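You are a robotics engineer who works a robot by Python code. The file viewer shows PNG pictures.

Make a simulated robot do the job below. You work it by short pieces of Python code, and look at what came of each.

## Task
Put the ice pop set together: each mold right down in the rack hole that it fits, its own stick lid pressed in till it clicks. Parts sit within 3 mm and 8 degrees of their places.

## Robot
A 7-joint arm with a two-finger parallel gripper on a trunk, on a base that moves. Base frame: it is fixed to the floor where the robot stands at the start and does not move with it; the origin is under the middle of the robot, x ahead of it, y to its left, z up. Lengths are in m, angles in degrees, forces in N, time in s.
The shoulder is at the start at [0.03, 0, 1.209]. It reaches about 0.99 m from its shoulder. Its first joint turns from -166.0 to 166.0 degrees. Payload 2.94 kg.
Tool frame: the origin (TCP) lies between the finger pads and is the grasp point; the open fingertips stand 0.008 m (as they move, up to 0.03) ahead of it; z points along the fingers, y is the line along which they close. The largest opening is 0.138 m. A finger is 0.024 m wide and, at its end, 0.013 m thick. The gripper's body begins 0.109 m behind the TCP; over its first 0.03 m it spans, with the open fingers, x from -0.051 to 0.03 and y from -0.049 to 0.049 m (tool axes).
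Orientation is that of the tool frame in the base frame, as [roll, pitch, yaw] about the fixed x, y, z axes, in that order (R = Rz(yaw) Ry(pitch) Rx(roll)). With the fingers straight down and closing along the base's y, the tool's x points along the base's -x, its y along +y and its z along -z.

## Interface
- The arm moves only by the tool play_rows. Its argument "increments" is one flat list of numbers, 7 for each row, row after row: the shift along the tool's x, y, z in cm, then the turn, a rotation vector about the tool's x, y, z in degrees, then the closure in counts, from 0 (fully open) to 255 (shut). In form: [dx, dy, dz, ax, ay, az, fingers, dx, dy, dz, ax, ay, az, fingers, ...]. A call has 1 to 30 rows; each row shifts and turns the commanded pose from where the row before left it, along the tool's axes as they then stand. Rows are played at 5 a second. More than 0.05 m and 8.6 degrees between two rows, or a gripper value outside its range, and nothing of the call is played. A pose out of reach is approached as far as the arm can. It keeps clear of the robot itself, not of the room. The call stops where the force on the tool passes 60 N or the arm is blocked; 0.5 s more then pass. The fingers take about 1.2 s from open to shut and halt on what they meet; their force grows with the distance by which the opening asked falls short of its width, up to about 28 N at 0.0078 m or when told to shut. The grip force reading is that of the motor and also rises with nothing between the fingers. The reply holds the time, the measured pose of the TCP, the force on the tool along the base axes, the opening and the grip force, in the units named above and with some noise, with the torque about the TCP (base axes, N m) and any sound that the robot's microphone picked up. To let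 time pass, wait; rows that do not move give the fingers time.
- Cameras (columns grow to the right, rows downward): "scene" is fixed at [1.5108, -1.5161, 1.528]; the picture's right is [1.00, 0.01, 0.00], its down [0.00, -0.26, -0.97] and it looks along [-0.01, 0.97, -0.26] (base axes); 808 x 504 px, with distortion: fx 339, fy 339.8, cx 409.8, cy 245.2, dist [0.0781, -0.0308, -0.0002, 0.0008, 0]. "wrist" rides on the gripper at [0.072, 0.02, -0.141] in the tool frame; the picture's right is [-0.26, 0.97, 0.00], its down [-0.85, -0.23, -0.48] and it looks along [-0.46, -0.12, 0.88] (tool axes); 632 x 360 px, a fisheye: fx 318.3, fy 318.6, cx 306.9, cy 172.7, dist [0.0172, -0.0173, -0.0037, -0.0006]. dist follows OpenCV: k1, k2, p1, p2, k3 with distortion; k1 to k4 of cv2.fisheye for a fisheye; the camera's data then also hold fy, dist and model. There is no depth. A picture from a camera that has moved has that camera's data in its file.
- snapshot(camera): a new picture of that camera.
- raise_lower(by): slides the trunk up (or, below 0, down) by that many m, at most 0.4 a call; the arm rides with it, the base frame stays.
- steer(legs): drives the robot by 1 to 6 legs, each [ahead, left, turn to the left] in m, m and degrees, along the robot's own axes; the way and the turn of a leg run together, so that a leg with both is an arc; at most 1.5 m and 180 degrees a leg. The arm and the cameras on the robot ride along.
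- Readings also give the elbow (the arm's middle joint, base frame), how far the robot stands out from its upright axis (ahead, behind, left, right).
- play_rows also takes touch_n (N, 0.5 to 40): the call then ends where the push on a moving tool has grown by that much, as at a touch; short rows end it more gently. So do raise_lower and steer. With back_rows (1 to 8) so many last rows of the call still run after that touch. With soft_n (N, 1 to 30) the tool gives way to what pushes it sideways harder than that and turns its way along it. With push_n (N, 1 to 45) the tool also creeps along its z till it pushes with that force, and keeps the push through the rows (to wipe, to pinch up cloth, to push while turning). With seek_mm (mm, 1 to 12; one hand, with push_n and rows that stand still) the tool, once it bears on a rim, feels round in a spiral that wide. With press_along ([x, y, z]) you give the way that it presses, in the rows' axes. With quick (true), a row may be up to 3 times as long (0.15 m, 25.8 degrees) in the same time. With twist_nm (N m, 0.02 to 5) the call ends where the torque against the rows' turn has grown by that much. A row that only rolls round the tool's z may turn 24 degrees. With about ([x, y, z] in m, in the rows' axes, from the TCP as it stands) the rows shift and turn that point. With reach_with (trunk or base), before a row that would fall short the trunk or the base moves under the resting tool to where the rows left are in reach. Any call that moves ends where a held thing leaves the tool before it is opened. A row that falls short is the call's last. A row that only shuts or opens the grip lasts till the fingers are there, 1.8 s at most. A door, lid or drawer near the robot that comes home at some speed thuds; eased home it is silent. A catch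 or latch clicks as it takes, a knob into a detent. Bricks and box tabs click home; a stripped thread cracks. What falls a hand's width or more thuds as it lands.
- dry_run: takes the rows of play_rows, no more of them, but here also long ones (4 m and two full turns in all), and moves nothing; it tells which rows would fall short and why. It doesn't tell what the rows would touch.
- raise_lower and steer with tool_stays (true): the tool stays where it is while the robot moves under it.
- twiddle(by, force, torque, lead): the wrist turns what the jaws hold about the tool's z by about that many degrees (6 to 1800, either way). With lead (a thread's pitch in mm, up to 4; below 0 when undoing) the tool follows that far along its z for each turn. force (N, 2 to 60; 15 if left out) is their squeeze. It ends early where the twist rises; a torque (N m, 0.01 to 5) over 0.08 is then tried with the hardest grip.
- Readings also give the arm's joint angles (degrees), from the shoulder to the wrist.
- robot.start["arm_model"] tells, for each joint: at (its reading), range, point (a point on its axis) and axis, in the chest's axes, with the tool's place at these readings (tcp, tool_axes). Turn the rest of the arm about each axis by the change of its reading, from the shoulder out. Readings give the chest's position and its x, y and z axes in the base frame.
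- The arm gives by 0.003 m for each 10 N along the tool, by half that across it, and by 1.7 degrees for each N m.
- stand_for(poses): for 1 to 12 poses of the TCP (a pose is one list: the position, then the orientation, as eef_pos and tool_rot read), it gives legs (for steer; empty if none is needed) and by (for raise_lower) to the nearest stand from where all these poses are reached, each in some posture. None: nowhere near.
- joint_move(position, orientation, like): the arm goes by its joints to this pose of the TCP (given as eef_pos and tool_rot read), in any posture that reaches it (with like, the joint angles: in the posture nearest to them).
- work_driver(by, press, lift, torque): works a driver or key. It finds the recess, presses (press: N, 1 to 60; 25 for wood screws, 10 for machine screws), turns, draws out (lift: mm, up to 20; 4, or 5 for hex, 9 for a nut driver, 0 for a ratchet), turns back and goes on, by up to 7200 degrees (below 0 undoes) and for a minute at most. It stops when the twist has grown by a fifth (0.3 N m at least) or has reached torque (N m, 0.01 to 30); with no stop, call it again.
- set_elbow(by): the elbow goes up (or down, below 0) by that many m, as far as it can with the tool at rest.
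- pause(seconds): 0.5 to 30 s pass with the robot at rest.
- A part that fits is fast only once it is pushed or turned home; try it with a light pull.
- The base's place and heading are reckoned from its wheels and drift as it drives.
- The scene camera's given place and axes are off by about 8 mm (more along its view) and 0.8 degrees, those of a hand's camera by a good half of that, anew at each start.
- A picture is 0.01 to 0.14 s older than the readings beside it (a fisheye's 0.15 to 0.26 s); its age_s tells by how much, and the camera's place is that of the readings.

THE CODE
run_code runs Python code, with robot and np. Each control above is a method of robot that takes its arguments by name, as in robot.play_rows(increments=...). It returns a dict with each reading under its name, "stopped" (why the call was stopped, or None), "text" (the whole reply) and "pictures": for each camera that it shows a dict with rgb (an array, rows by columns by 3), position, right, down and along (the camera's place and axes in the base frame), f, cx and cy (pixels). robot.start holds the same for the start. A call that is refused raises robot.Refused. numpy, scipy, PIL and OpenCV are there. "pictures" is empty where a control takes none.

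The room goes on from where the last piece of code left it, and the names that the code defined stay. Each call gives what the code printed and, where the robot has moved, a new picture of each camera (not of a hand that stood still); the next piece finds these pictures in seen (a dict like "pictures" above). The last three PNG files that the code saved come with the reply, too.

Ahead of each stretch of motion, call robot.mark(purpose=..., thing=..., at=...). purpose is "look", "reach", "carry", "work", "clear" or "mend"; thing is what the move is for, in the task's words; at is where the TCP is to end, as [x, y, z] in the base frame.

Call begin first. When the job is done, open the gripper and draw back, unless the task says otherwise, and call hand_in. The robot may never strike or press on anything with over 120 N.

Request:
begin()

```text
The code runs in /workdir/runs/start0.
clock: 0.0
eef_pos: [0.4704, 0.0344, 1.2107]
tool_rot: [179.9, 0.0, 179.9]
contact_force: [-0.4, -0.8, 0.2]
wrist_torque: [0.0, 0.01, -0.02]
finger_gap: 0.1382
finger_force: 0.1
joint angles: [-11.3, 10.4, -7.8, 97.6, 1.5, 72.1, 3.1]
elbow: [0.1273, 0.015, 1.5571]
trunk travel left (down, up): [-0.43, 0.024]
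robot x, y, heading: [-0.0004, -0.0002, 0.1]
stands out: [0.521, 0.283, 0.283, 0.283]
chest position: [0.0, -0.0007, 1.2098]
chest axes: [[1.0, 0.0, 0.0], [0.0, 1.0, 0.0], [0.0, 0.0, 1.0]]
at 0 s; pictures: scene, wrist
```

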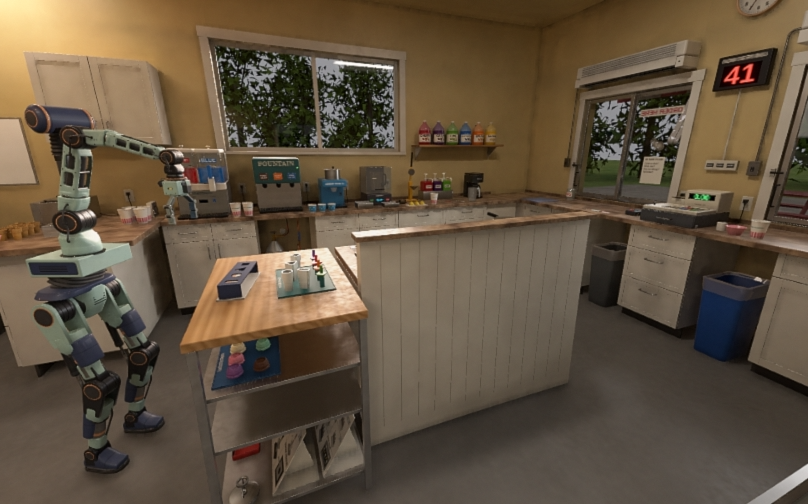

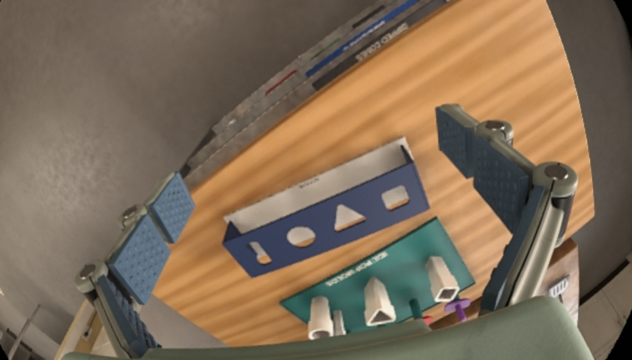

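```python
import cv2, json
from PIL import Image
s=robot.start
print(s.keys())
for k,v in s.items():
    if k not in('pictures',): print(k, v)
for k,v in s['pictures'].items():
    print(k,{a:b for a,b in v.items() if a!='rgb'})
def up(rgb,box,k,name):
    x0,y0,x1,y1=box
    im=cv2.resize(np.ascontiguousarray(rgb[y0:y1,x0:x1]),None,fx=k,fy=k,interpolation=cv2.INTER_CUBIC)
    Image.fromarray(im).save(name)
up(s['pictures']['scene']['rgb'],(190,230,370,340),7,'a.png')
up(s['pictures']['wrist']['rgb'],(200,110,500,360),4,'b.png')
```

```text
dict_keys(['stopped', 'text', 'clock', 'eef_pos', 'tool_rot', 'contact_force', 'wrist_torque', 'finger_gap', 'finger_force', 'joint angles', 'elbow', 'trunk travel left (down, up)', 'robot x, y, heading', 'stands out', 'chest position', 'chest axes', 'pictures', 'arm_model'])
stopped None
text clock: 0.0
eef_pos: [0.4704, 0.0344, 1.2107]
tool_rot: [179.9, 0.0, 179.9]
contact_force: [-0.4, -0.8, 0.2]
wrist_torque: [0.0, 0.01, -0.02]
finger_gap: 0.1382
finger_force: 0.1
joint angles: [-11.3, 10.4, -7.8, 97.6, 1.5, 72.1, 3.1]
elbow: [0.1273, 0.015, 1.5571]
trunk travel left (down, up): [-0.43, 0.024]
robot x, y, heading: [-0.0004, -0.0002, 0.1]
stands out: [0.521, 0.283, 0.283, 0.283]
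chest position: [0.0, -0.0007, 1.2098]
chest axes: [[1.0, 0.0, 0.0], [0.0, 1.0, 0.0], [0.0, 0.0, 1.0]]
clock 0.0
eef_pos [0.4704, 0.0344, 1.2107]
tool_rot [179.9, 0.0, 179.9]
contact_force [-0.4, -0.8, 0.2]
wrist_torque [0.0, 0.01, -0.02]
finger_gap 0.1382
finger_force 0.1
joint angles [-11.3, 10.4, -7.8, 97.6, 1.5, 72.1, 3.1]
elbow [0.1273, 0.015, 1.5571]
trunk travel left (down, up) [-0.43, 0.024]
robot x, y, heading [-0.0004, -0.0002, 0.1]
stands out [0.521, 0.283, 0.283, 0.283]
chest position [0.0, -0.0007, 1.2098]
chest axes [[1.0, 0.0, 0.0], [0.0, 1.0, 0.0], [0.0, 0.0, 1.0]]
arm_model {'at': [-11.31, 10.41, -7.83, 97.55, 1.55, 72.13, 3.1], 'range': [[-164.0, 164.0], [-84.0, 118.0], [-147.0, 147.0], [2.0, 147.0], [-164.0, 164.0], [-115.0, 115.0], [-172.0, 172.0]], 'point': [[0.03, 0.0, -0.14], [0.03, 0.0, 0.0], [0.0491, 0.0038, 0.1062], [0.1274, 0.0147, 0.348], [0.2442, 0.0221, 0.3462], [0.4704, 0.0345, 0.2732], [0.4704, 0.0346, 0.2032]], 'axis': [[0.0, 0.0, -1.0], [-0.1962, 0.9806, 0.0], [0.1771, 0.0354, 0.9835], [-0.063, 0.9977, -0.0246], [0.9504, 0.0524, -0.3067], [-0.0547, 0.9985, 0.0011], [0.0001, 0.0011, -1.0]], 'slides': [False, False, False, False, False, False, False], 'tcp': [0.4704, 0.0348, 0.0012], 'tool_axes': [[-1.0, -0.0007, -0.0001], [-0.0007, 1.0, 0.0011], [0.0001, 0.0011, -1.0]]}
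scene {'position': array([ 1.5108, -1.5161,  1.528 ]), 'right': array([1.    , 0.0066, 0.    ]), 'down': array([ 0.0017, -0.2573, -0.9663]), 'along': array([-0.0064,  0.9663, -0.2573]), 'f': 339.0, 'cx': 409.8, 'cy': 245.2, 'fy': 339.8, 'dist': array([ 0.0781, -0.0308, -0.0002,  0.0008,  0.    ]), 'model': 'radial', 'age_s': 0.088}
wrist {'position': array([0.3975, 0.0547, 1.354 ]), 'right': array([0.2629, 0.9649, 0.0012]), 'down': array([ 0.8484, -0.2318,  0.476 ]), 'along': array([ 0.4596, -0.1242, -0.8794]), 'f': 318.3, 'cx': 306.9, 'cy': 172.7, 'fy': 318.6, 'dist': array([ 0.0172, -0.0173, -0.0037, -0.0006]), 'model': 'fisheye', 'age_s': 0.239}
at 0 s; pictures: a.png, b.png
```

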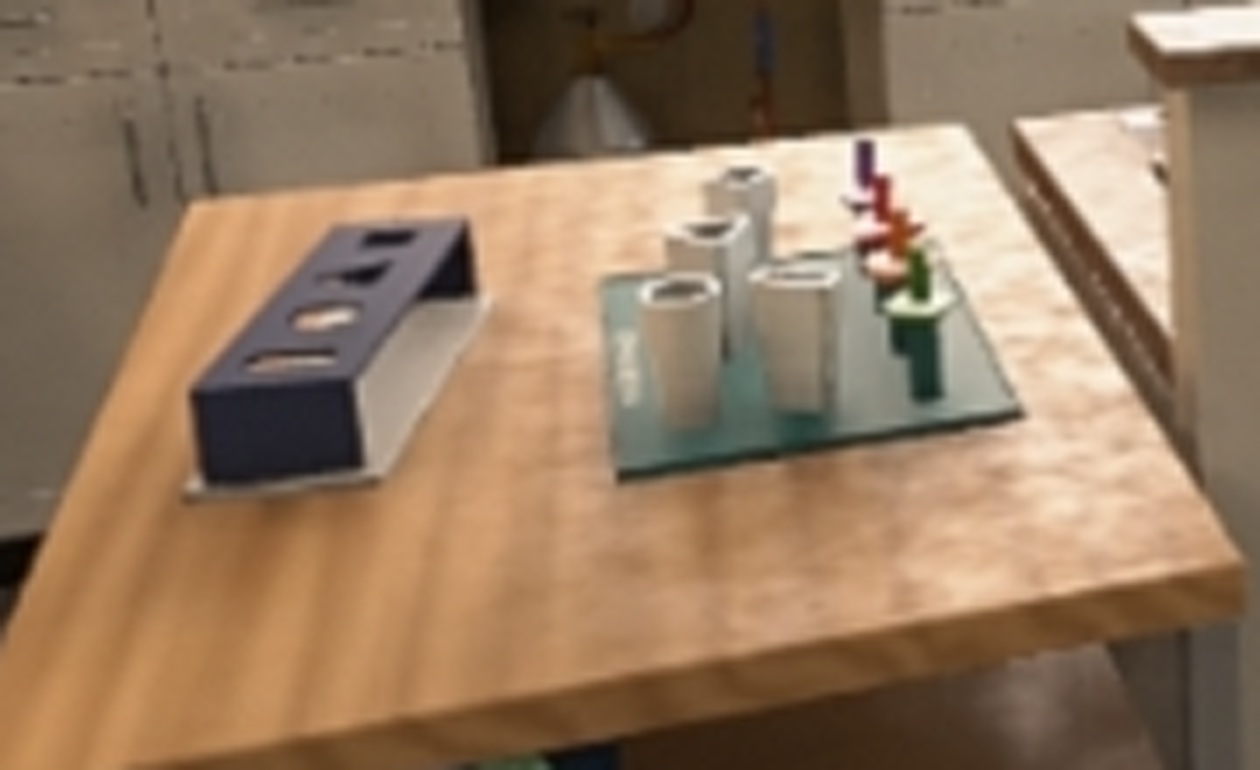

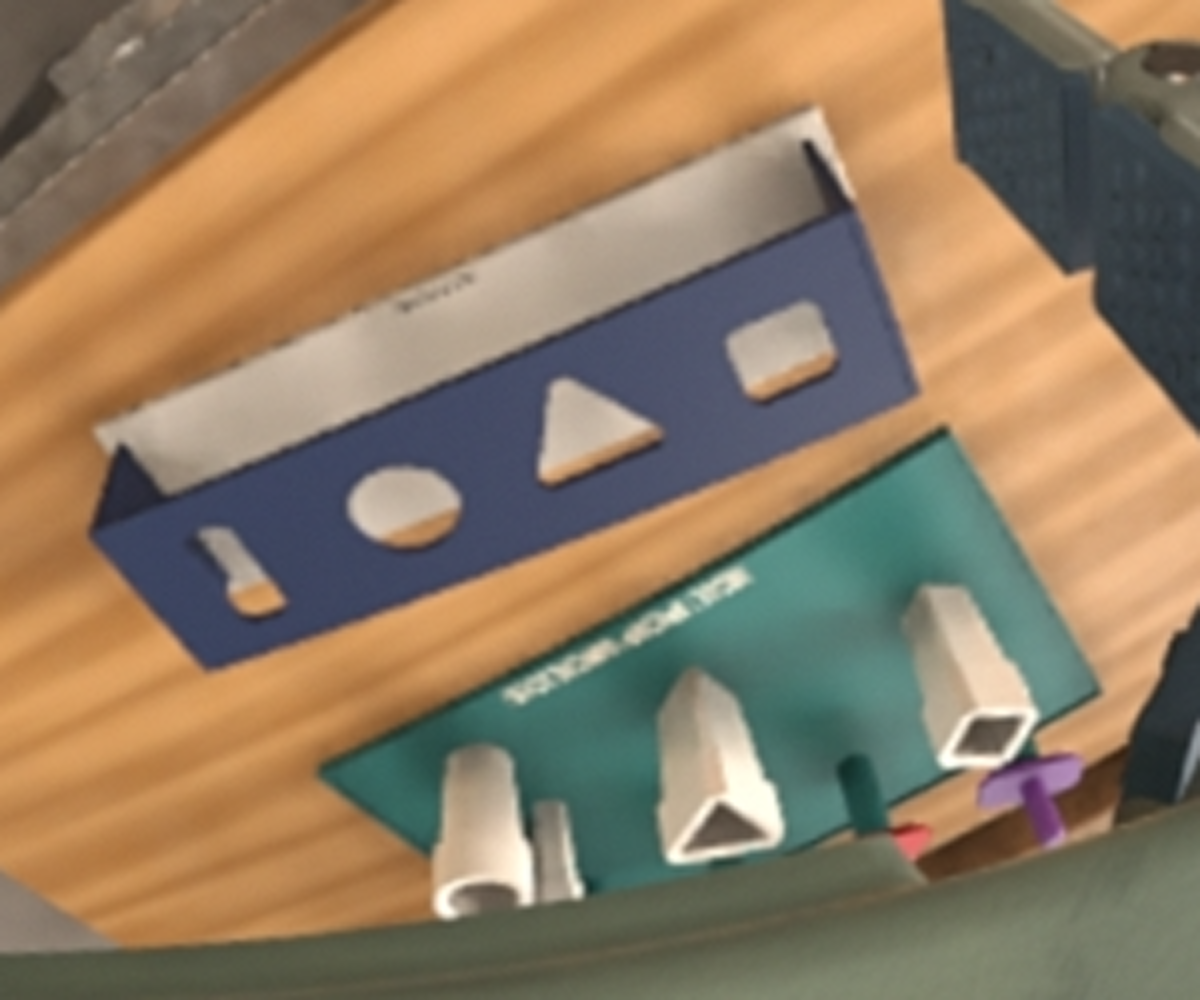

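```python
from scipy.spatial.transform import Rotation as Rot
from scipy.optimize import least_squares
np.set_printoptions(precision=4,suppress=True,linewidth=160)
def camR(c): 
    M=np.array([c['right'],c['down'],c['along']],float).T
    u,_,vt=np.linalg.svd(M); return u@vt
def proj(c,P):
    P=np.atleast_2d(np.array(P,float)); q=(P-np.array(c['position']))@camR(c)
    d=c['dist']
    if c['model']=='fisheye':
        r=np.hypot(q[:,0],q[:,1]); th=np.arctan2(r,q[:,2])
        td=th*(1+d[0]*th**2+d[1]*th**4+d[2]*th**6+d[3]*th**8)
        x=q[:,0]/np.maximum(r,1e-12)*td; y=q[:,1]/np.maximum(r,1e-12)*td
    else:
        a=q[:,0]/q[:,2]; b=q[:,1]/q[:,2]; r2=a*a+b*b
        k=1+d[0]*r2+d[1]*r2**2+d[4]*r2**3
        x=a*k+2*d[2]*a*b+d[3]*(r2+2*a*a); y=b*k+d[2]*(r2+2*b*b)+2*d[3]*a*b
    return np.c_[c['f']*x+c['cx'],c['fy']*y+c['cy']]
def rays(c,uv):
    uv=np.atleast_2d(np.array(uv,float)); d=c['dist']
    x=(uv[:,0]-c['cx'])/c['f']; y=(uv[:,1]-c['cy'])/c['fy']
    if c['model']=='fisheye':
        td=np.hypot(x,y); th=td.copy()
        for i in range(20):
            f=th*(1+d[0]*th**2+d[1]*th**4+d[2]*th**6+d[3]*th**8)-td
            th-=f/(1+3*d[0]*th**2+5*d[1]*th**4+7*d[2]*th**6+9*d[3]*th**8)
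        q=np.c_[x/np.maximum(td,1e-12)*np.sin(th),y/np.maximum(td,1e-12)*np.sin(th),np.cos(th)]
    else:
        K=np.array([[c['f'],0,c['cx']],[0,c['fy'],c['cy']],[0,0,1]])
        p=cv2.undistortPoints(uv.reshape(-1,1,2),K,np.array(d)).reshape(-1,2)
        q=np.c_[p,np.ones(len(p))]; q/=np.linalg.norm(q,axis=1)[:,None]
    return q@camR(c).T
def onz(c,uv,z):
    r=rays(c,uv); p=np.array(c['position']); t=(z-p[2])/r[:,2]
    return p+r*t[:,None]
def tri(obs):
    A=np.zeros((3,3));b=np.zeros(3)
    for c,uv in obs:
        r=rays(c,uv)[0]; M=np.eye(3)-np.outer(r,r); A+=M; b+=M@np.array(c['position'])
    P=np.linalg.solve(A,b)
    return P,[np.round(proj(c,P)[0]-uv,1) for c,uv in obs]
S0=s['pictures']['scene']; W0=s['pictures']['wrist']
def sa(x,y): return (190+(x+.5)/7-.5,230+(y+.5)/7-.5)
def wb(x,y): return (200+(x+.5)/4-.5,110+(y+.5)/4-.5)
pts={'rack top near -y':((192,388),(92,535)),'rack top far -y':((354,378),(208,671)),'rack top near +y':((335,226),(855,207)),'rack top far +y':((468,218),(920,392)),
'base near -y':((184,492),(93,432)),
'tray near -y':((617,474),(320,772)),'tray near +y':((601,277),(946,428)),
'round top':((680,290),(484,897)),'tri top':((708,230),(722,835)),'sq top':((742,174),(988,737)),'purple top':((865,142),(1050,838)),
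'hole round':((325,317),(404,507)),'hole rect':((388,238),(781,351)),'hole slot':((290,359),(238,572))}
for k,(a,b) in pts.items():
    print(k,*tri([(S0,sa(*a)),(W0,wb(*b))]))
print(proj(S0,s['eef_pos']))
up(S0['rgb'],(140,140,240,240),8,'a.png')
```

```text
rack top near -y [ 0.6812 -0.1537  0.9873] [array([-1.6,  0.7]), array([3.1, 2.6])]
rack top far -y [ 0.7681 -0.138   0.9855] [array([-1.7,  1.1]), array([3.1, 3.1])]
rack top near +y [0.6161 0.1489 0.9902] [array([-1.4,  1. ]), array([4.2, 4.1])]
rack top far +y [0.7022 0.1678 0.9886] [array([-1.3,  1.3]), array([4.1, 4.3])]
base near -y [ 0.6738 -0.1646  0.925 ] [array([-1.6,  0.6]), array([2.8, 2.3])]
tray near -y [ 0.9224 -0.143   0.9221] [array([-1.6,  1.4]), array([2.6, 2.8])]
tray near +y [0.7783 0.199  0.9289] [array([-1.7,  1.8]), array([4.7, 5.1])]
round top [ 0.9385 -0.0584  1.0101] [array([-1.5,  1.8]), array([3.1, 4. ])]
tri top [0.9171 0.06   1.0131] [array([-1.1,  1.6]), array([2.8, 3.7])]
sq top [0.8966 0.1904 1.0126] [array([-1.1,  1.9]), array([3.6, 4.5])]
purple top [0.9803 0.2232 1.0275] [array([-0.9,  2. ]), array([3.1, 4.3])]
hole round [ 0.6986 -0.0315  0.9867] [array([-1.5,  0.9]), array([3.3, 3.2])]
hole rect [0.6677 0.1171 0.9901] [array([-1.6,  1.3]), array([4.6, 4.7])]
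hole slot [ 0.7139 -0.1046  0.9863] [array([-1.4,  0.8]), array([2.9, 2.7])]
[[183.9482 224.4811]]
at 0 s; pictures: a.png
```

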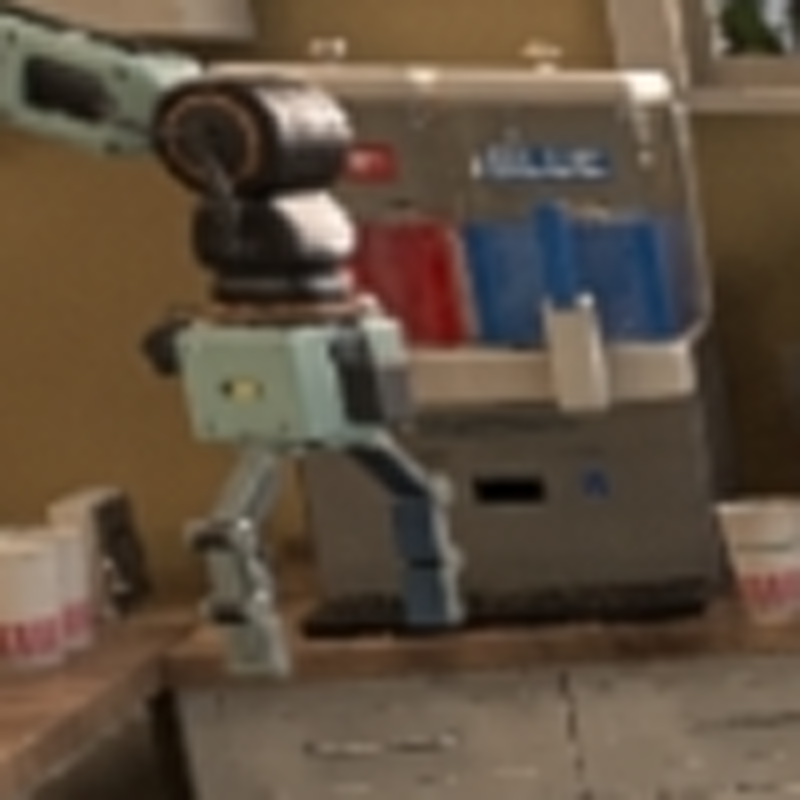

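```python
zt=0.92
print(onz(S0,[(181,347),(217.3,259),(328,248),(367,310)],zt))
print(onz(W0,[(450,3),(350,83),(290,118),(200,186),(150,292),(548,0),(594,215)],zt))
print('lids',onz(S0,[sa(865,142),sa(882,177),sa(898,210),sa(918,248)],1.03))
print('molds',onz(S0,[sa(680,290),sa(708,230),sa(742,174),sa(797,272)],1.018))
print('tray',onz(S0,[sa(617,474),sa(601,277),sa(1022,410),sa(930,242)],0.93))
for P in ([[0.7,-0.1,1.02],[0.67,0.12,1.02],[1.10,-0.04,1.02],[0.98,0.22,1.02],[1.10,-0.04,1.12],[0.98,0.22,1.12],[0.67,0.12,1.12]],):
    r=robot.stand_for(poses=[p+[180,0,180] for p in P]); print(r['text'])
up(S0['rgb'],(0,220,400,504),3,'a.png')
up(W0['rgb'],(0,0,632,360),2,'b.png')
```

```text
[[ 0.7641 -0.514   0.92  ]
 [ 0.3536  0.4413  0.92  ]
 [ 0.9452  0.6904  0.92  ]
 [ 1.3289 -0.2522  0.92  ]]
[[ 0.4199  0.2536  0.92  ]
 [ 0.504   0.088   0.92  ]
 [ 0.5321 -0.0065  0.92  ]
 [ 0.6019 -0.183   0.92  ]
 [ 0.8308 -0.4385  0.92  ]
 [ 0.4261  0.4413  0.92  ]
 [ 0.9231  0.6407  0.92  ]]
lids [[ 0.977   0.253   1.03  ]
 [ 1.0159  0.1586  1.03  ]
 [ 1.0492  0.0778  1.03  ]
 [ 1.0852 -0.0068  1.03  ]]
molds [[ 0.9451 -0.0564  1.018 ]
 [ 0.9195  0.0695  1.018 ]
 [ 0.8975  0.2066  1.018 ]
 [ 1.0087 -0.0208  1.018 ]]
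tray [[ 0.9311 -0.1464  0.93  ]
 [ 0.7769  0.2258  0.93  ]
 [ 1.1569 -0.0444  0.93  ]
 [ 1.0053  0.3116  0.93  ]]
legs: None
by: None
at 0 s; pictures: scene, wrist, a.png, b.png
```

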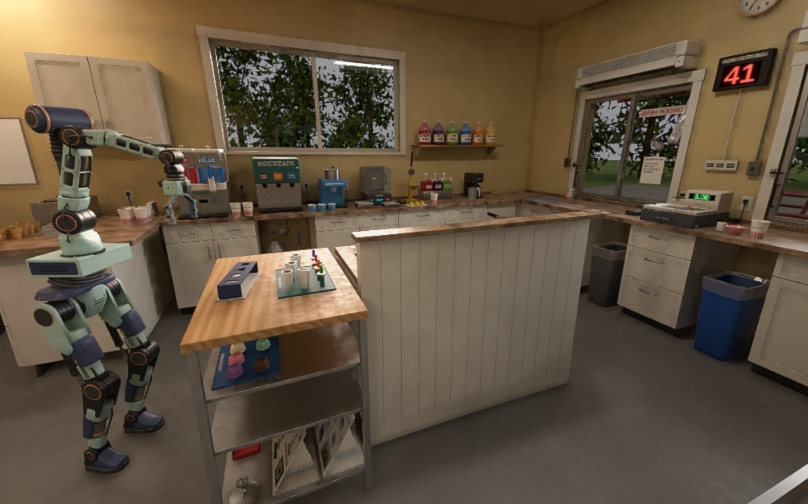

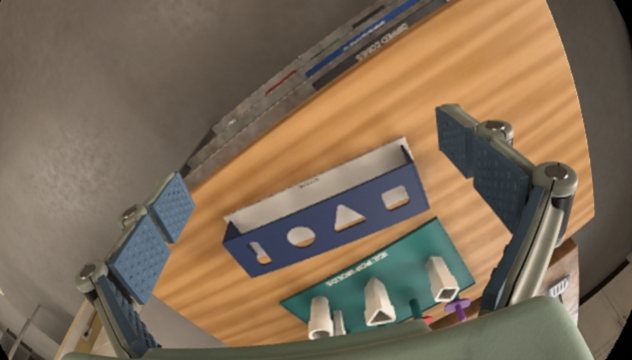

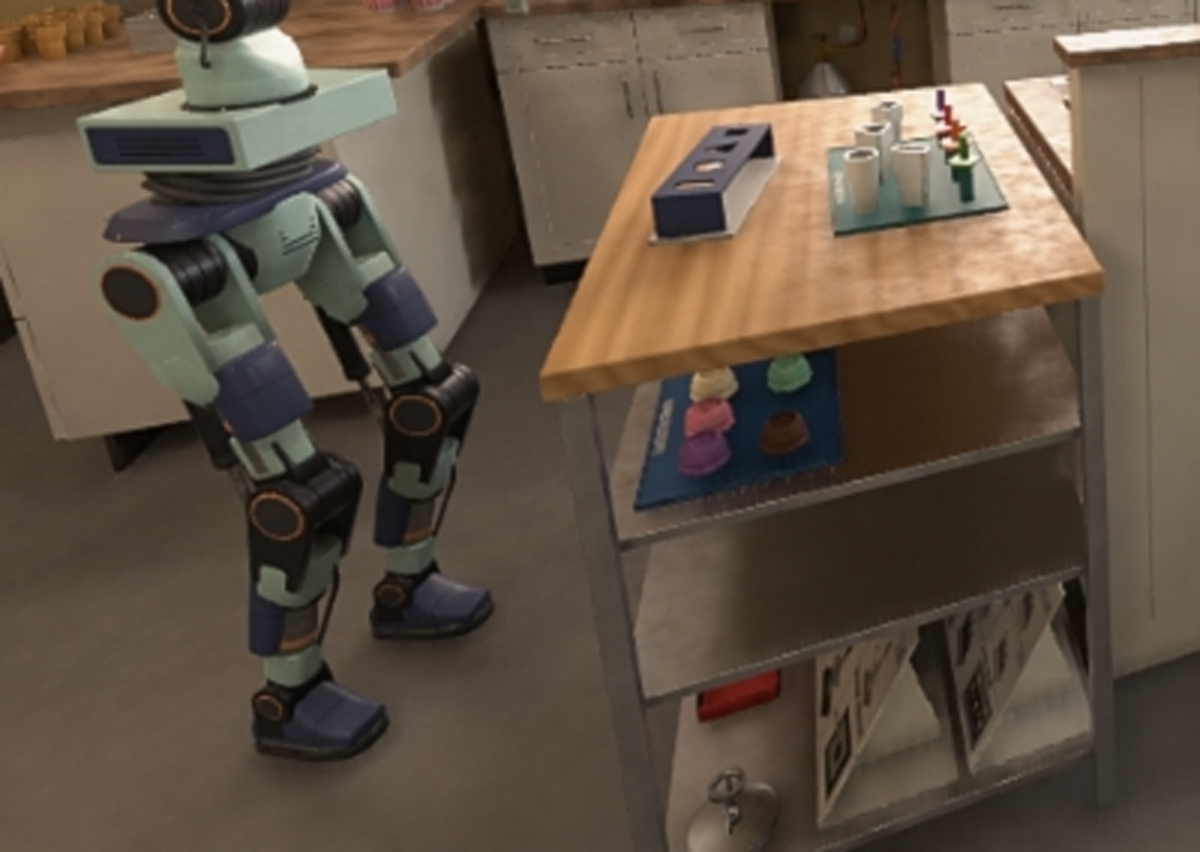

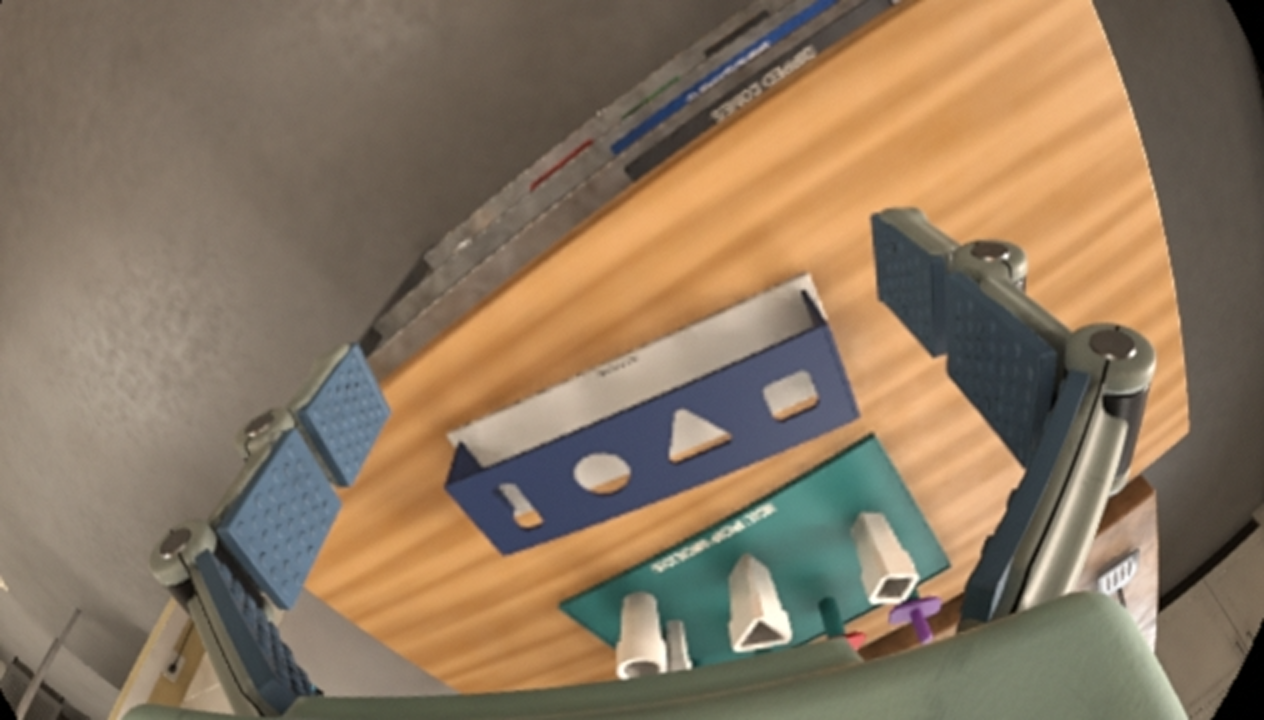

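```python
def RT(psi,tau):
    p,t=np.radians([psi,tau])
    z=np.array([np.sin(t)*np.cos(p),np.sin(t)*np.sin(p),-np.cos(t)]); y=np.array([-np.sin(p),np.cos(p),0]); 
    return np.c_[np.cross(y,z),y,z]
def rpy(R): return Rot.from_matrix(R).as_euler('xyz',degrees=True)
def Rm(e): return Rot.from_euler('xyz',e,degrees=True).as_matrix()
nn=np.array([np.cos(np.radians(23.2)),np.sin(np.radians(23.2))]); tt=np.array([-nn[1],nn[0]])
P=[[0.714,-0.105,1.03],[0.668,0.117,1.03],[1.075,-0.04,1.035],[0.97,0.22,1.035],[1.075,-0.04,1.12],[0.97,0.22,1.12],[0.668,0.117,1.14],[0.714,-0.105,1.14]]
for tau in (10,15,20,25,30,35):
    r=robot.stand_for(poses=[p+list(map(float,rpy(RT(23,tau)))) for p in P]); print(tau,r['text'].replace('\n',' '))
am=s['arm_model']
pt=np.array(am['point']); print(np.linalg.norm(pt[3]-pt[1]),np.linalg.norm(pt[5]-pt[3]))
def fk(q):
    R=np.eye(3); t=np.zeros(3); out=[]
    for i in range(7):
        a=np.array(am['axis'][i]); a=a/np.linalg.norm(a); p=np.array(am['point'][i])
        out.append(R@p+t)
        Ri=Rot.from_rotvec(a*np.radians(q[i]-am['at'][i])).as_matrix(); ti=p-Ri@p
        t=R@ti+t; R=R@Ri
    return R@np.array(am['tcp'])+t, R@np.array(am['tool_axes']).T, out
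for e in (2,10,20,30,40,60,90,120,147):
    o=fk([0,0,0,e,0,0,0])[2]; print(e,np.linalg.norm(o[5]-o[1]))
```

```text
10 legs: None by: None
15 legs: None by: None
20 legs: None by: None
25 legs: None by: None
30 legs: [[0.3, -0.225, 0.0]] by: 0.0
35 legs: [[0.3, -0.225, 0.0], [0.0, 0.0, 15.0]] by: -0.1
0.36167229642315707 0.35161922586798344
2 0.7110895731447342
10 0.7132639166547322
20 0.7110965399607388
30 0.7035183796204278
40 0.6905871458150907
60 0.6490994007161501
90 0.5504586056211342
120 0.41432743982635384
147 0.2674073386885584
at 0 s; pictures: scene, wrist
```

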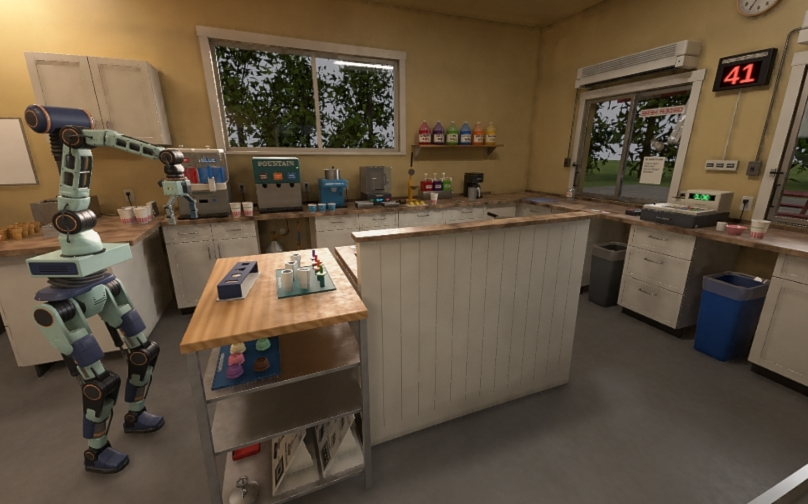

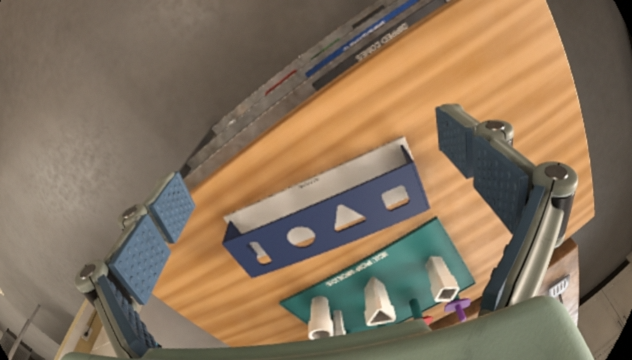

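```python
def grab(cam='wrist',n=8):
    cs=[]
    for i in range(n):
        r=robot.snapshot(camera=cam); cs.append(r['pictures'][cam])
    c=dict(cs[-1]); c['img']=np.mean([x['rgb'].astype(np.float32) for x in cs],0)
    for k in('position','right','down','along'): c[k]=np.mean([x[k] for x in cs],0)
    c['rgb']=np.clip(c['img']+.5,0,255).astype(np.uint8)
    c['last']={k:v for k,v in r.items() if k!='pictures'}
    c['sd']=np.std([x['position'] for x in cs],0)
    return c
V={}
V['w0']=grab(); SC0=grab('scene')
print(V['w0']['last'],V['w0']['sd'])
d=0.178*nn-0.32*tt; th=np.radians(23)
Vm=np.array([[np.sin(th),-(1-np.cos(th))],[1-np.cos(th),np.sin(th)]])/th
leg=np.linalg.solve(Vm,d); print(d,leg)
at=d+0.4704*nn+0.0344*tt
robot.mark(purpose='reach',thing='ice pop molds on the tray',at=[float(at[0]),float(at[1]),1.21])
r=robot.steer(legs=[[float(leg[0]),float(leg[1]),23.0]]); print(r['text'])
```

```text
{'stopped': None, 'text': 'taken', 'taken': ''} [0. 0. 0.]
[ 0.2897 -0.224 ] [ 0.2408 -0.2791]
clock: 3.1
eef_pos: [0.7044, -0.0006, 1.2099]
tool_rot: [179.8, 0.0, -156.3]
contact_force: [-0.5, -0.2, 0.5]
wrist_torque: [0.01, -0.02, 0.03]
finger_gap: 0.1382
finger_force: 0.1
joint angles: [-11.3, 10.4, -7.8, 97.5, 1.6, 72.1, 3.1]
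elbow: [0.3996, -0.1587, 1.5577]
trunk travel left (down, up): [-0.43, 0.024]
robot x, y, heading: [0.2884, -0.2207, 23.4]
stands out: [0.521, 0.283, 0.283, 0.283]
chest position: [0.2882, -0.2212, 1.2092]
chest axes: [[0.9158, 0.4017, 0.0001], [-0.4017, 0.9158, -0.0002], [-0.0002, 0.0002, 1.0]]
at 3 s; pictures: scene, wrist
```

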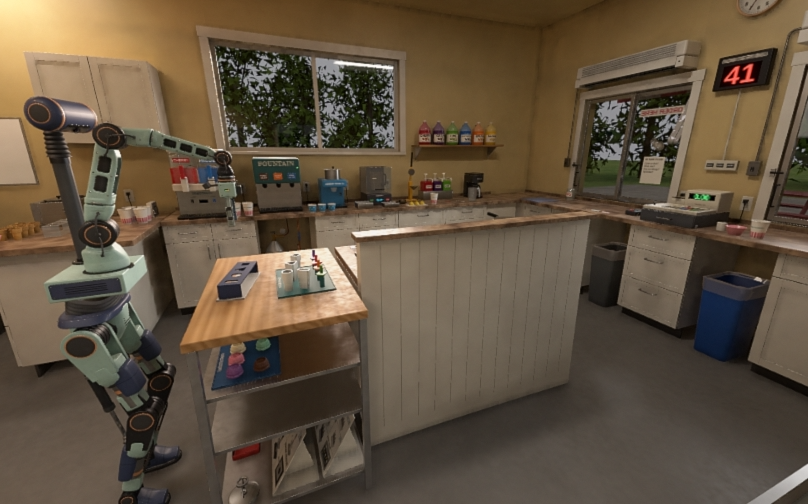

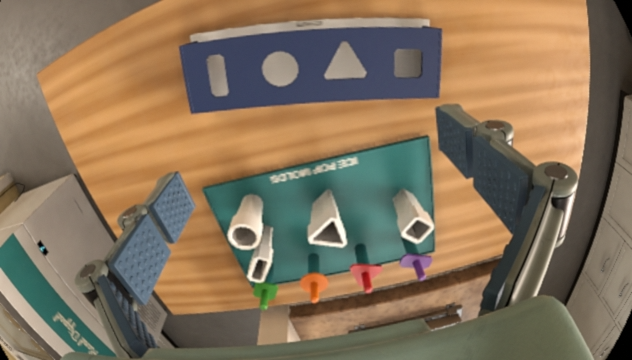

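```python
last=r
V['w1']=grab(n=12); c=V['w1']; print(c['position'],c['sd'],c['right'],c['down'],c['along'])
print(seen['wrist']['position'], np.abs(seen['wrist']['rgb'].astype(float)-c['img']).mean())
up(c['rgb'],(170,5,450,125),5,'a.png')
up(c['rgb'],(210,175,450,320),6,'b.png')
```

```text
[ 0.6323 -0.0107  1.3532] [0. 0. 0.] [-0.1491  0.9888 -0.0002] [0.8698 0.1313 0.4756] [ 0.4703  0.0707 -0.8797]
[ 0.6323 -0.0107  1.3532] 1.827523592114023
at 3 s; pictures: a.png, b.png
```

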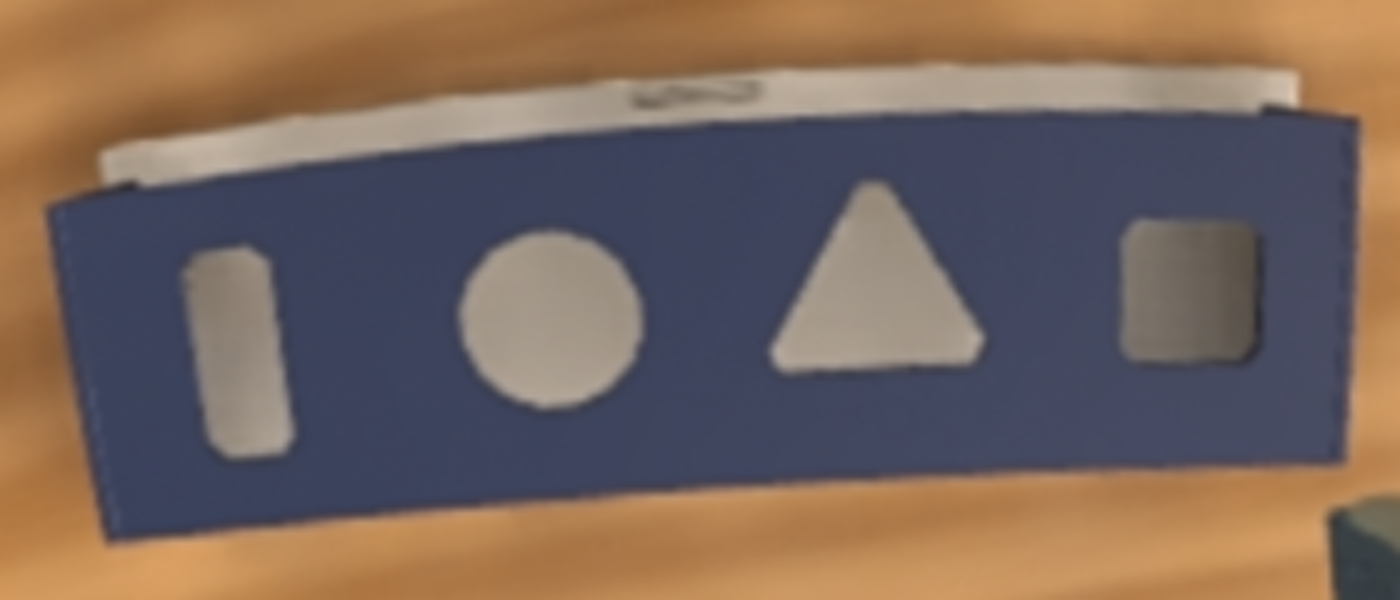

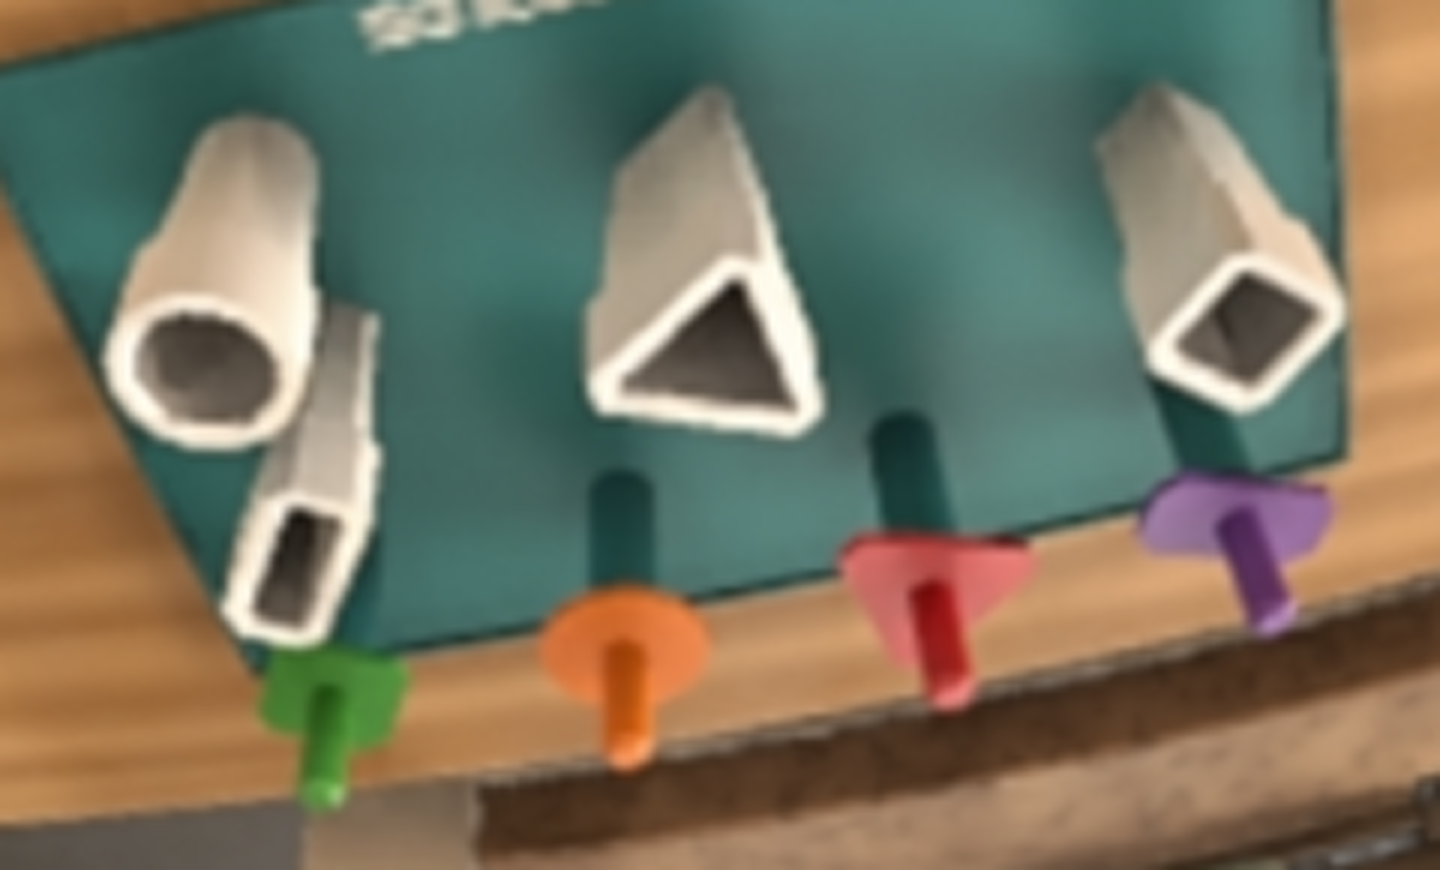

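```python
def topview(c,cx,cy,z,w,h,res=0.0003,grid=0.01):
    # picture: up = +x(base), left = +y
    W=int(w/res);H=int(h/res)
    u,v=np.meshgrid(np.arange(W),np.arange(H))
    P=np.c_[(cx+(H/2-v)*res).ravel(),(cy+(W/2-u)*res).ravel(),np.full(u.size,z)]
    uv=proj(c,P).astype(np.float32)
    im=cv2.remap(c['rgb'],uv[:,0].reshape(H,W),uv[:,1].reshape(H,W),cv2.INTER_CUBIC)
    if grid:
        for gx in np.arange(np.ceil((cx-h/2)/grid),np.floor((cx+h/2)/grid)+1):
            for gy in np.arange(np.ceil((cy-w/2)/grid),np.floor((cy+w/2)/grid)+1):
                cv2.circle(im,(int(round(W/2-(gy*grid-cy)/res)),int(round(H/2-(gx*grid-cx)/res))),2 if (gx%5==0 and gy%5==0) else 1,(255,255,0) if (gx%5==0 and gy%5==0) else (0,0,0),-1)
            if gx%5==0: cv2.putText(im,'%.2f'%(gx*grid),(2,int(H/2-(gx*grid-cx)/res)),0,.45,(255,255,0),1)
        for gy in np.arange(np.ceil((cy-w/2)/grid),np.floor((cy+w/2)/grid)+1):
            if gy%5==0: cv2.putText(im,'%.2f'%(gy*grid),(int(W/2-(gy*grid-cy)/res),12),0,.45,(255,255,0),1)
    return im
def save(im,n): Image.fromarray(im).save(n)
W1=V['w1']
def a1(x,y): return (170+(x+.5)/5-.5,5+(y+.5)/5-.5)
def b1(x,y): return (210+(x+.5)/6-.5,175+(y+.5)/6-.5)
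pp={'rack n-':((92,535),a1(47,208)),'rack f-':((208,671),a1(107,546)),'rack n+':((855,207),a1(1360,119)),'rack f+':((920,392),a1(1347,463)),
'base n-':((93,432),a1(99,152)),'base n+':((820,106),a1(1299,71)),
'hole round':((404,507),a1(552,319)),'tri top':((722,835),b1(716,362)),'sq top':((988,737),b1(1246,332)),'purple top':((1050,838),b1(1272,617)),'tray n-':((320,772),(202.5,188)),'tray n+':((946,428),(429,135.5)),'tray f+':((1100,690),b1(1349,457))}
for k,(a,b) in pp.items(): print(k,*tri([(W0,wb(*a)),(W1,b)]))
save(topview(W1,0.69,0.0,0.99,0.40,0.2),'a.png')
save(topview(W1,0.98,0.06,1.012,0.40,0.28),'b.png')
up(SC0['rgb'],(265,240,345,305),14,'c.png')
```

```text
rack n- [ 0.6845 -0.1619  0.9749] [array([ 0.9, -0.2]), array([-1.1, -0.3])]
rack f- [ 0.7715 -0.1442  0.9735] [array([ 1.4, -0.2]), array([-1.8, -0.6])]
rack n+ [0.6144 0.1472 0.9808] [array([0.9, 0.2]), array([-1. , -0.5])]
rack f+ [0.6987 0.1655 0.9819] [array([1.1, 0.3]), array([-1.2, -0.8])]
base n- [ 0.6761 -0.172   0.9126] [array([ 1.1, -0.2]), array([-1.3, -0.4])]
base n+ [0.6032 0.1531 0.9196] [array([0.5, 0.1]), array([-0.5, -0.3])]
hole round [ 0.6995 -0.0348  0.977 ] [array([1.5, 0. ]), array([-1.7, -0.8])]
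tri top [0.9038 0.0585 1.0138] [array([1.4, 0.4]), array([-1.6, -1.1])]
sq top [0.882  0.1846 1.0117] [array([0.8, 0.3]), array([-0.9, -0.7])]
purple top [0.9589 0.2159 1.0296] [array([1. , 0.6]), array([-1.1, -1. ])]
tray n- [ 0.9207 -0.1459  0.9148] [array([ 1.2, -0. ]), array([-1.5, -0.5])]
tray n+ [0.7698 0.1945 0.9241] [array([1.3, 0.4]), array([-1.4, -0.9])]
tray f+ [0.9865 0.2844 0.9302] [array([1.1, 0.5]), array([-1.1, -1. ])]
at 3 s; pictures: a.png, b.png, c.png
```

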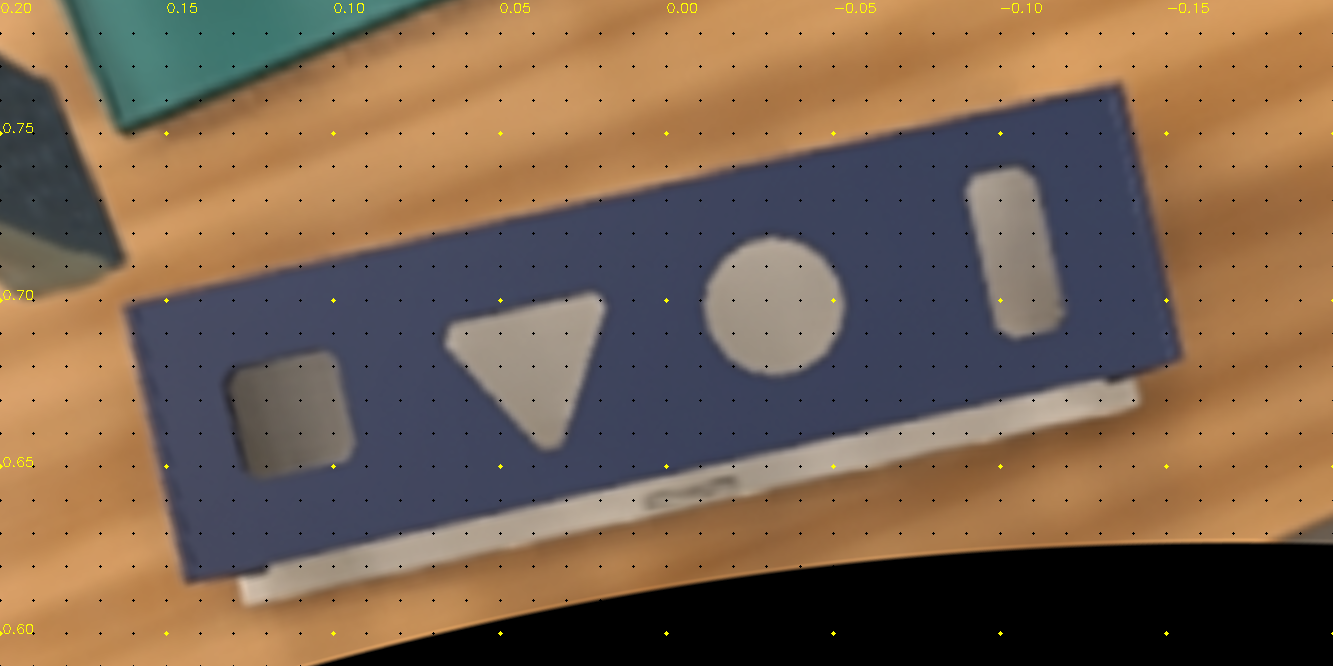

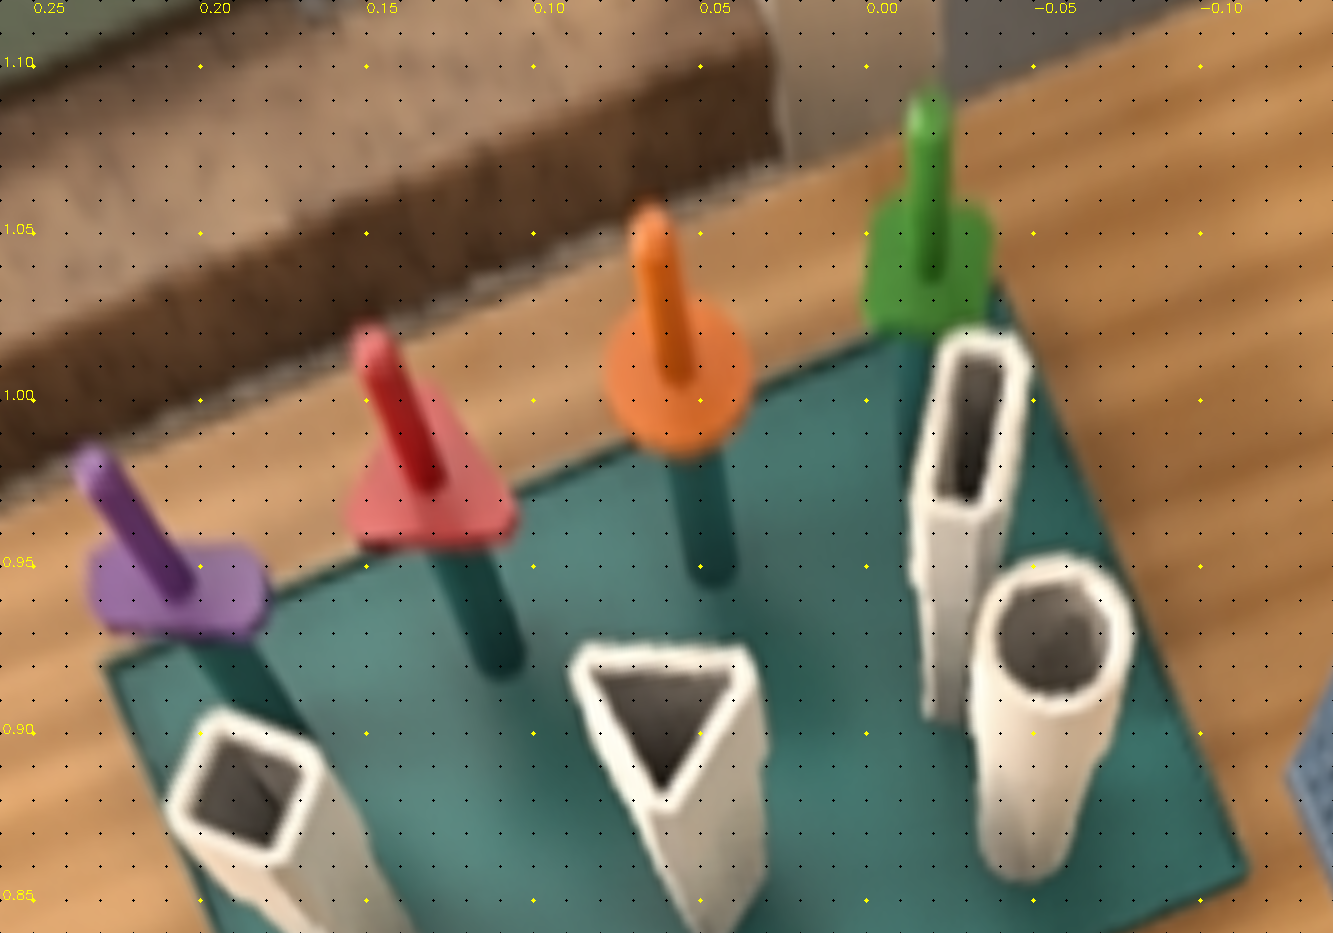

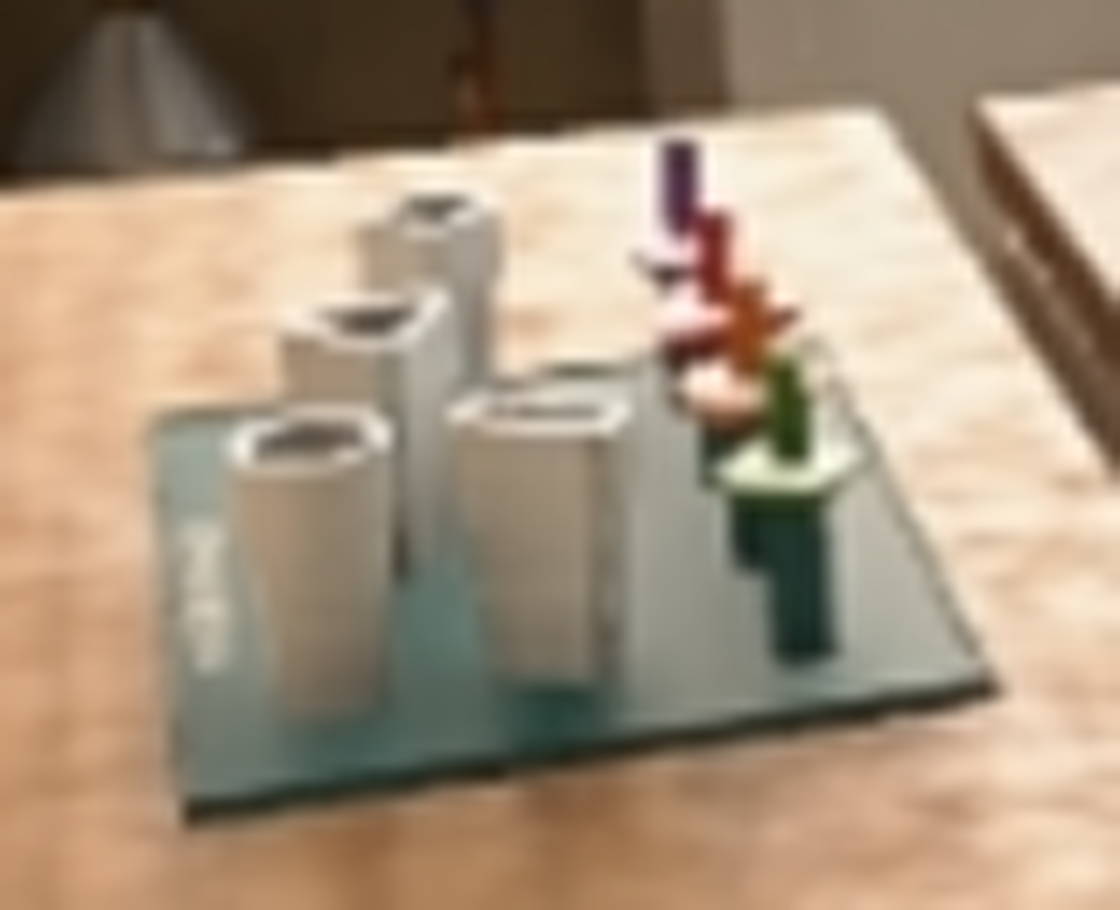

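```python
up(W1['rgb'],(90,155,220,315),6,'a.png'); up(W1['rgb'],(420,90,560,250),6,'b.png')
# camera in tool frame
for c,rr in ((W0,s),(W1,last)):
    Rt=Rm(rr['tool_rot']); print(Rt.T@(c['position']-np.array(rr['eef_pos']))); print(Rt.T@camR(c))
r=robot.dry_run(increments=[0,0,1,0,0,0,0]); print(r['text'])
print(robot.snapshot(camera='wrist')['pictures']['wrist']['position'])
```

```text
[ 0.0729  0.0204 -0.1433]
[[-0.2612 -0.8487 -0.4598]
 [ 0.9653 -0.2294 -0.1249]
 [ 0.0005 -0.4764  0.8792]]
[ 0.0701  0.0202 -0.1432]
[[-0.2609 -0.8492 -0.4591]
 [ 0.9654 -0.2278 -0.1274]
 [ 0.0036 -0.4764  0.8792]]
every row is in reach
[ 0.6323 -0.0107  1.3532]
at 3 s; pictures: scene, wrist, a.png, b.png
```

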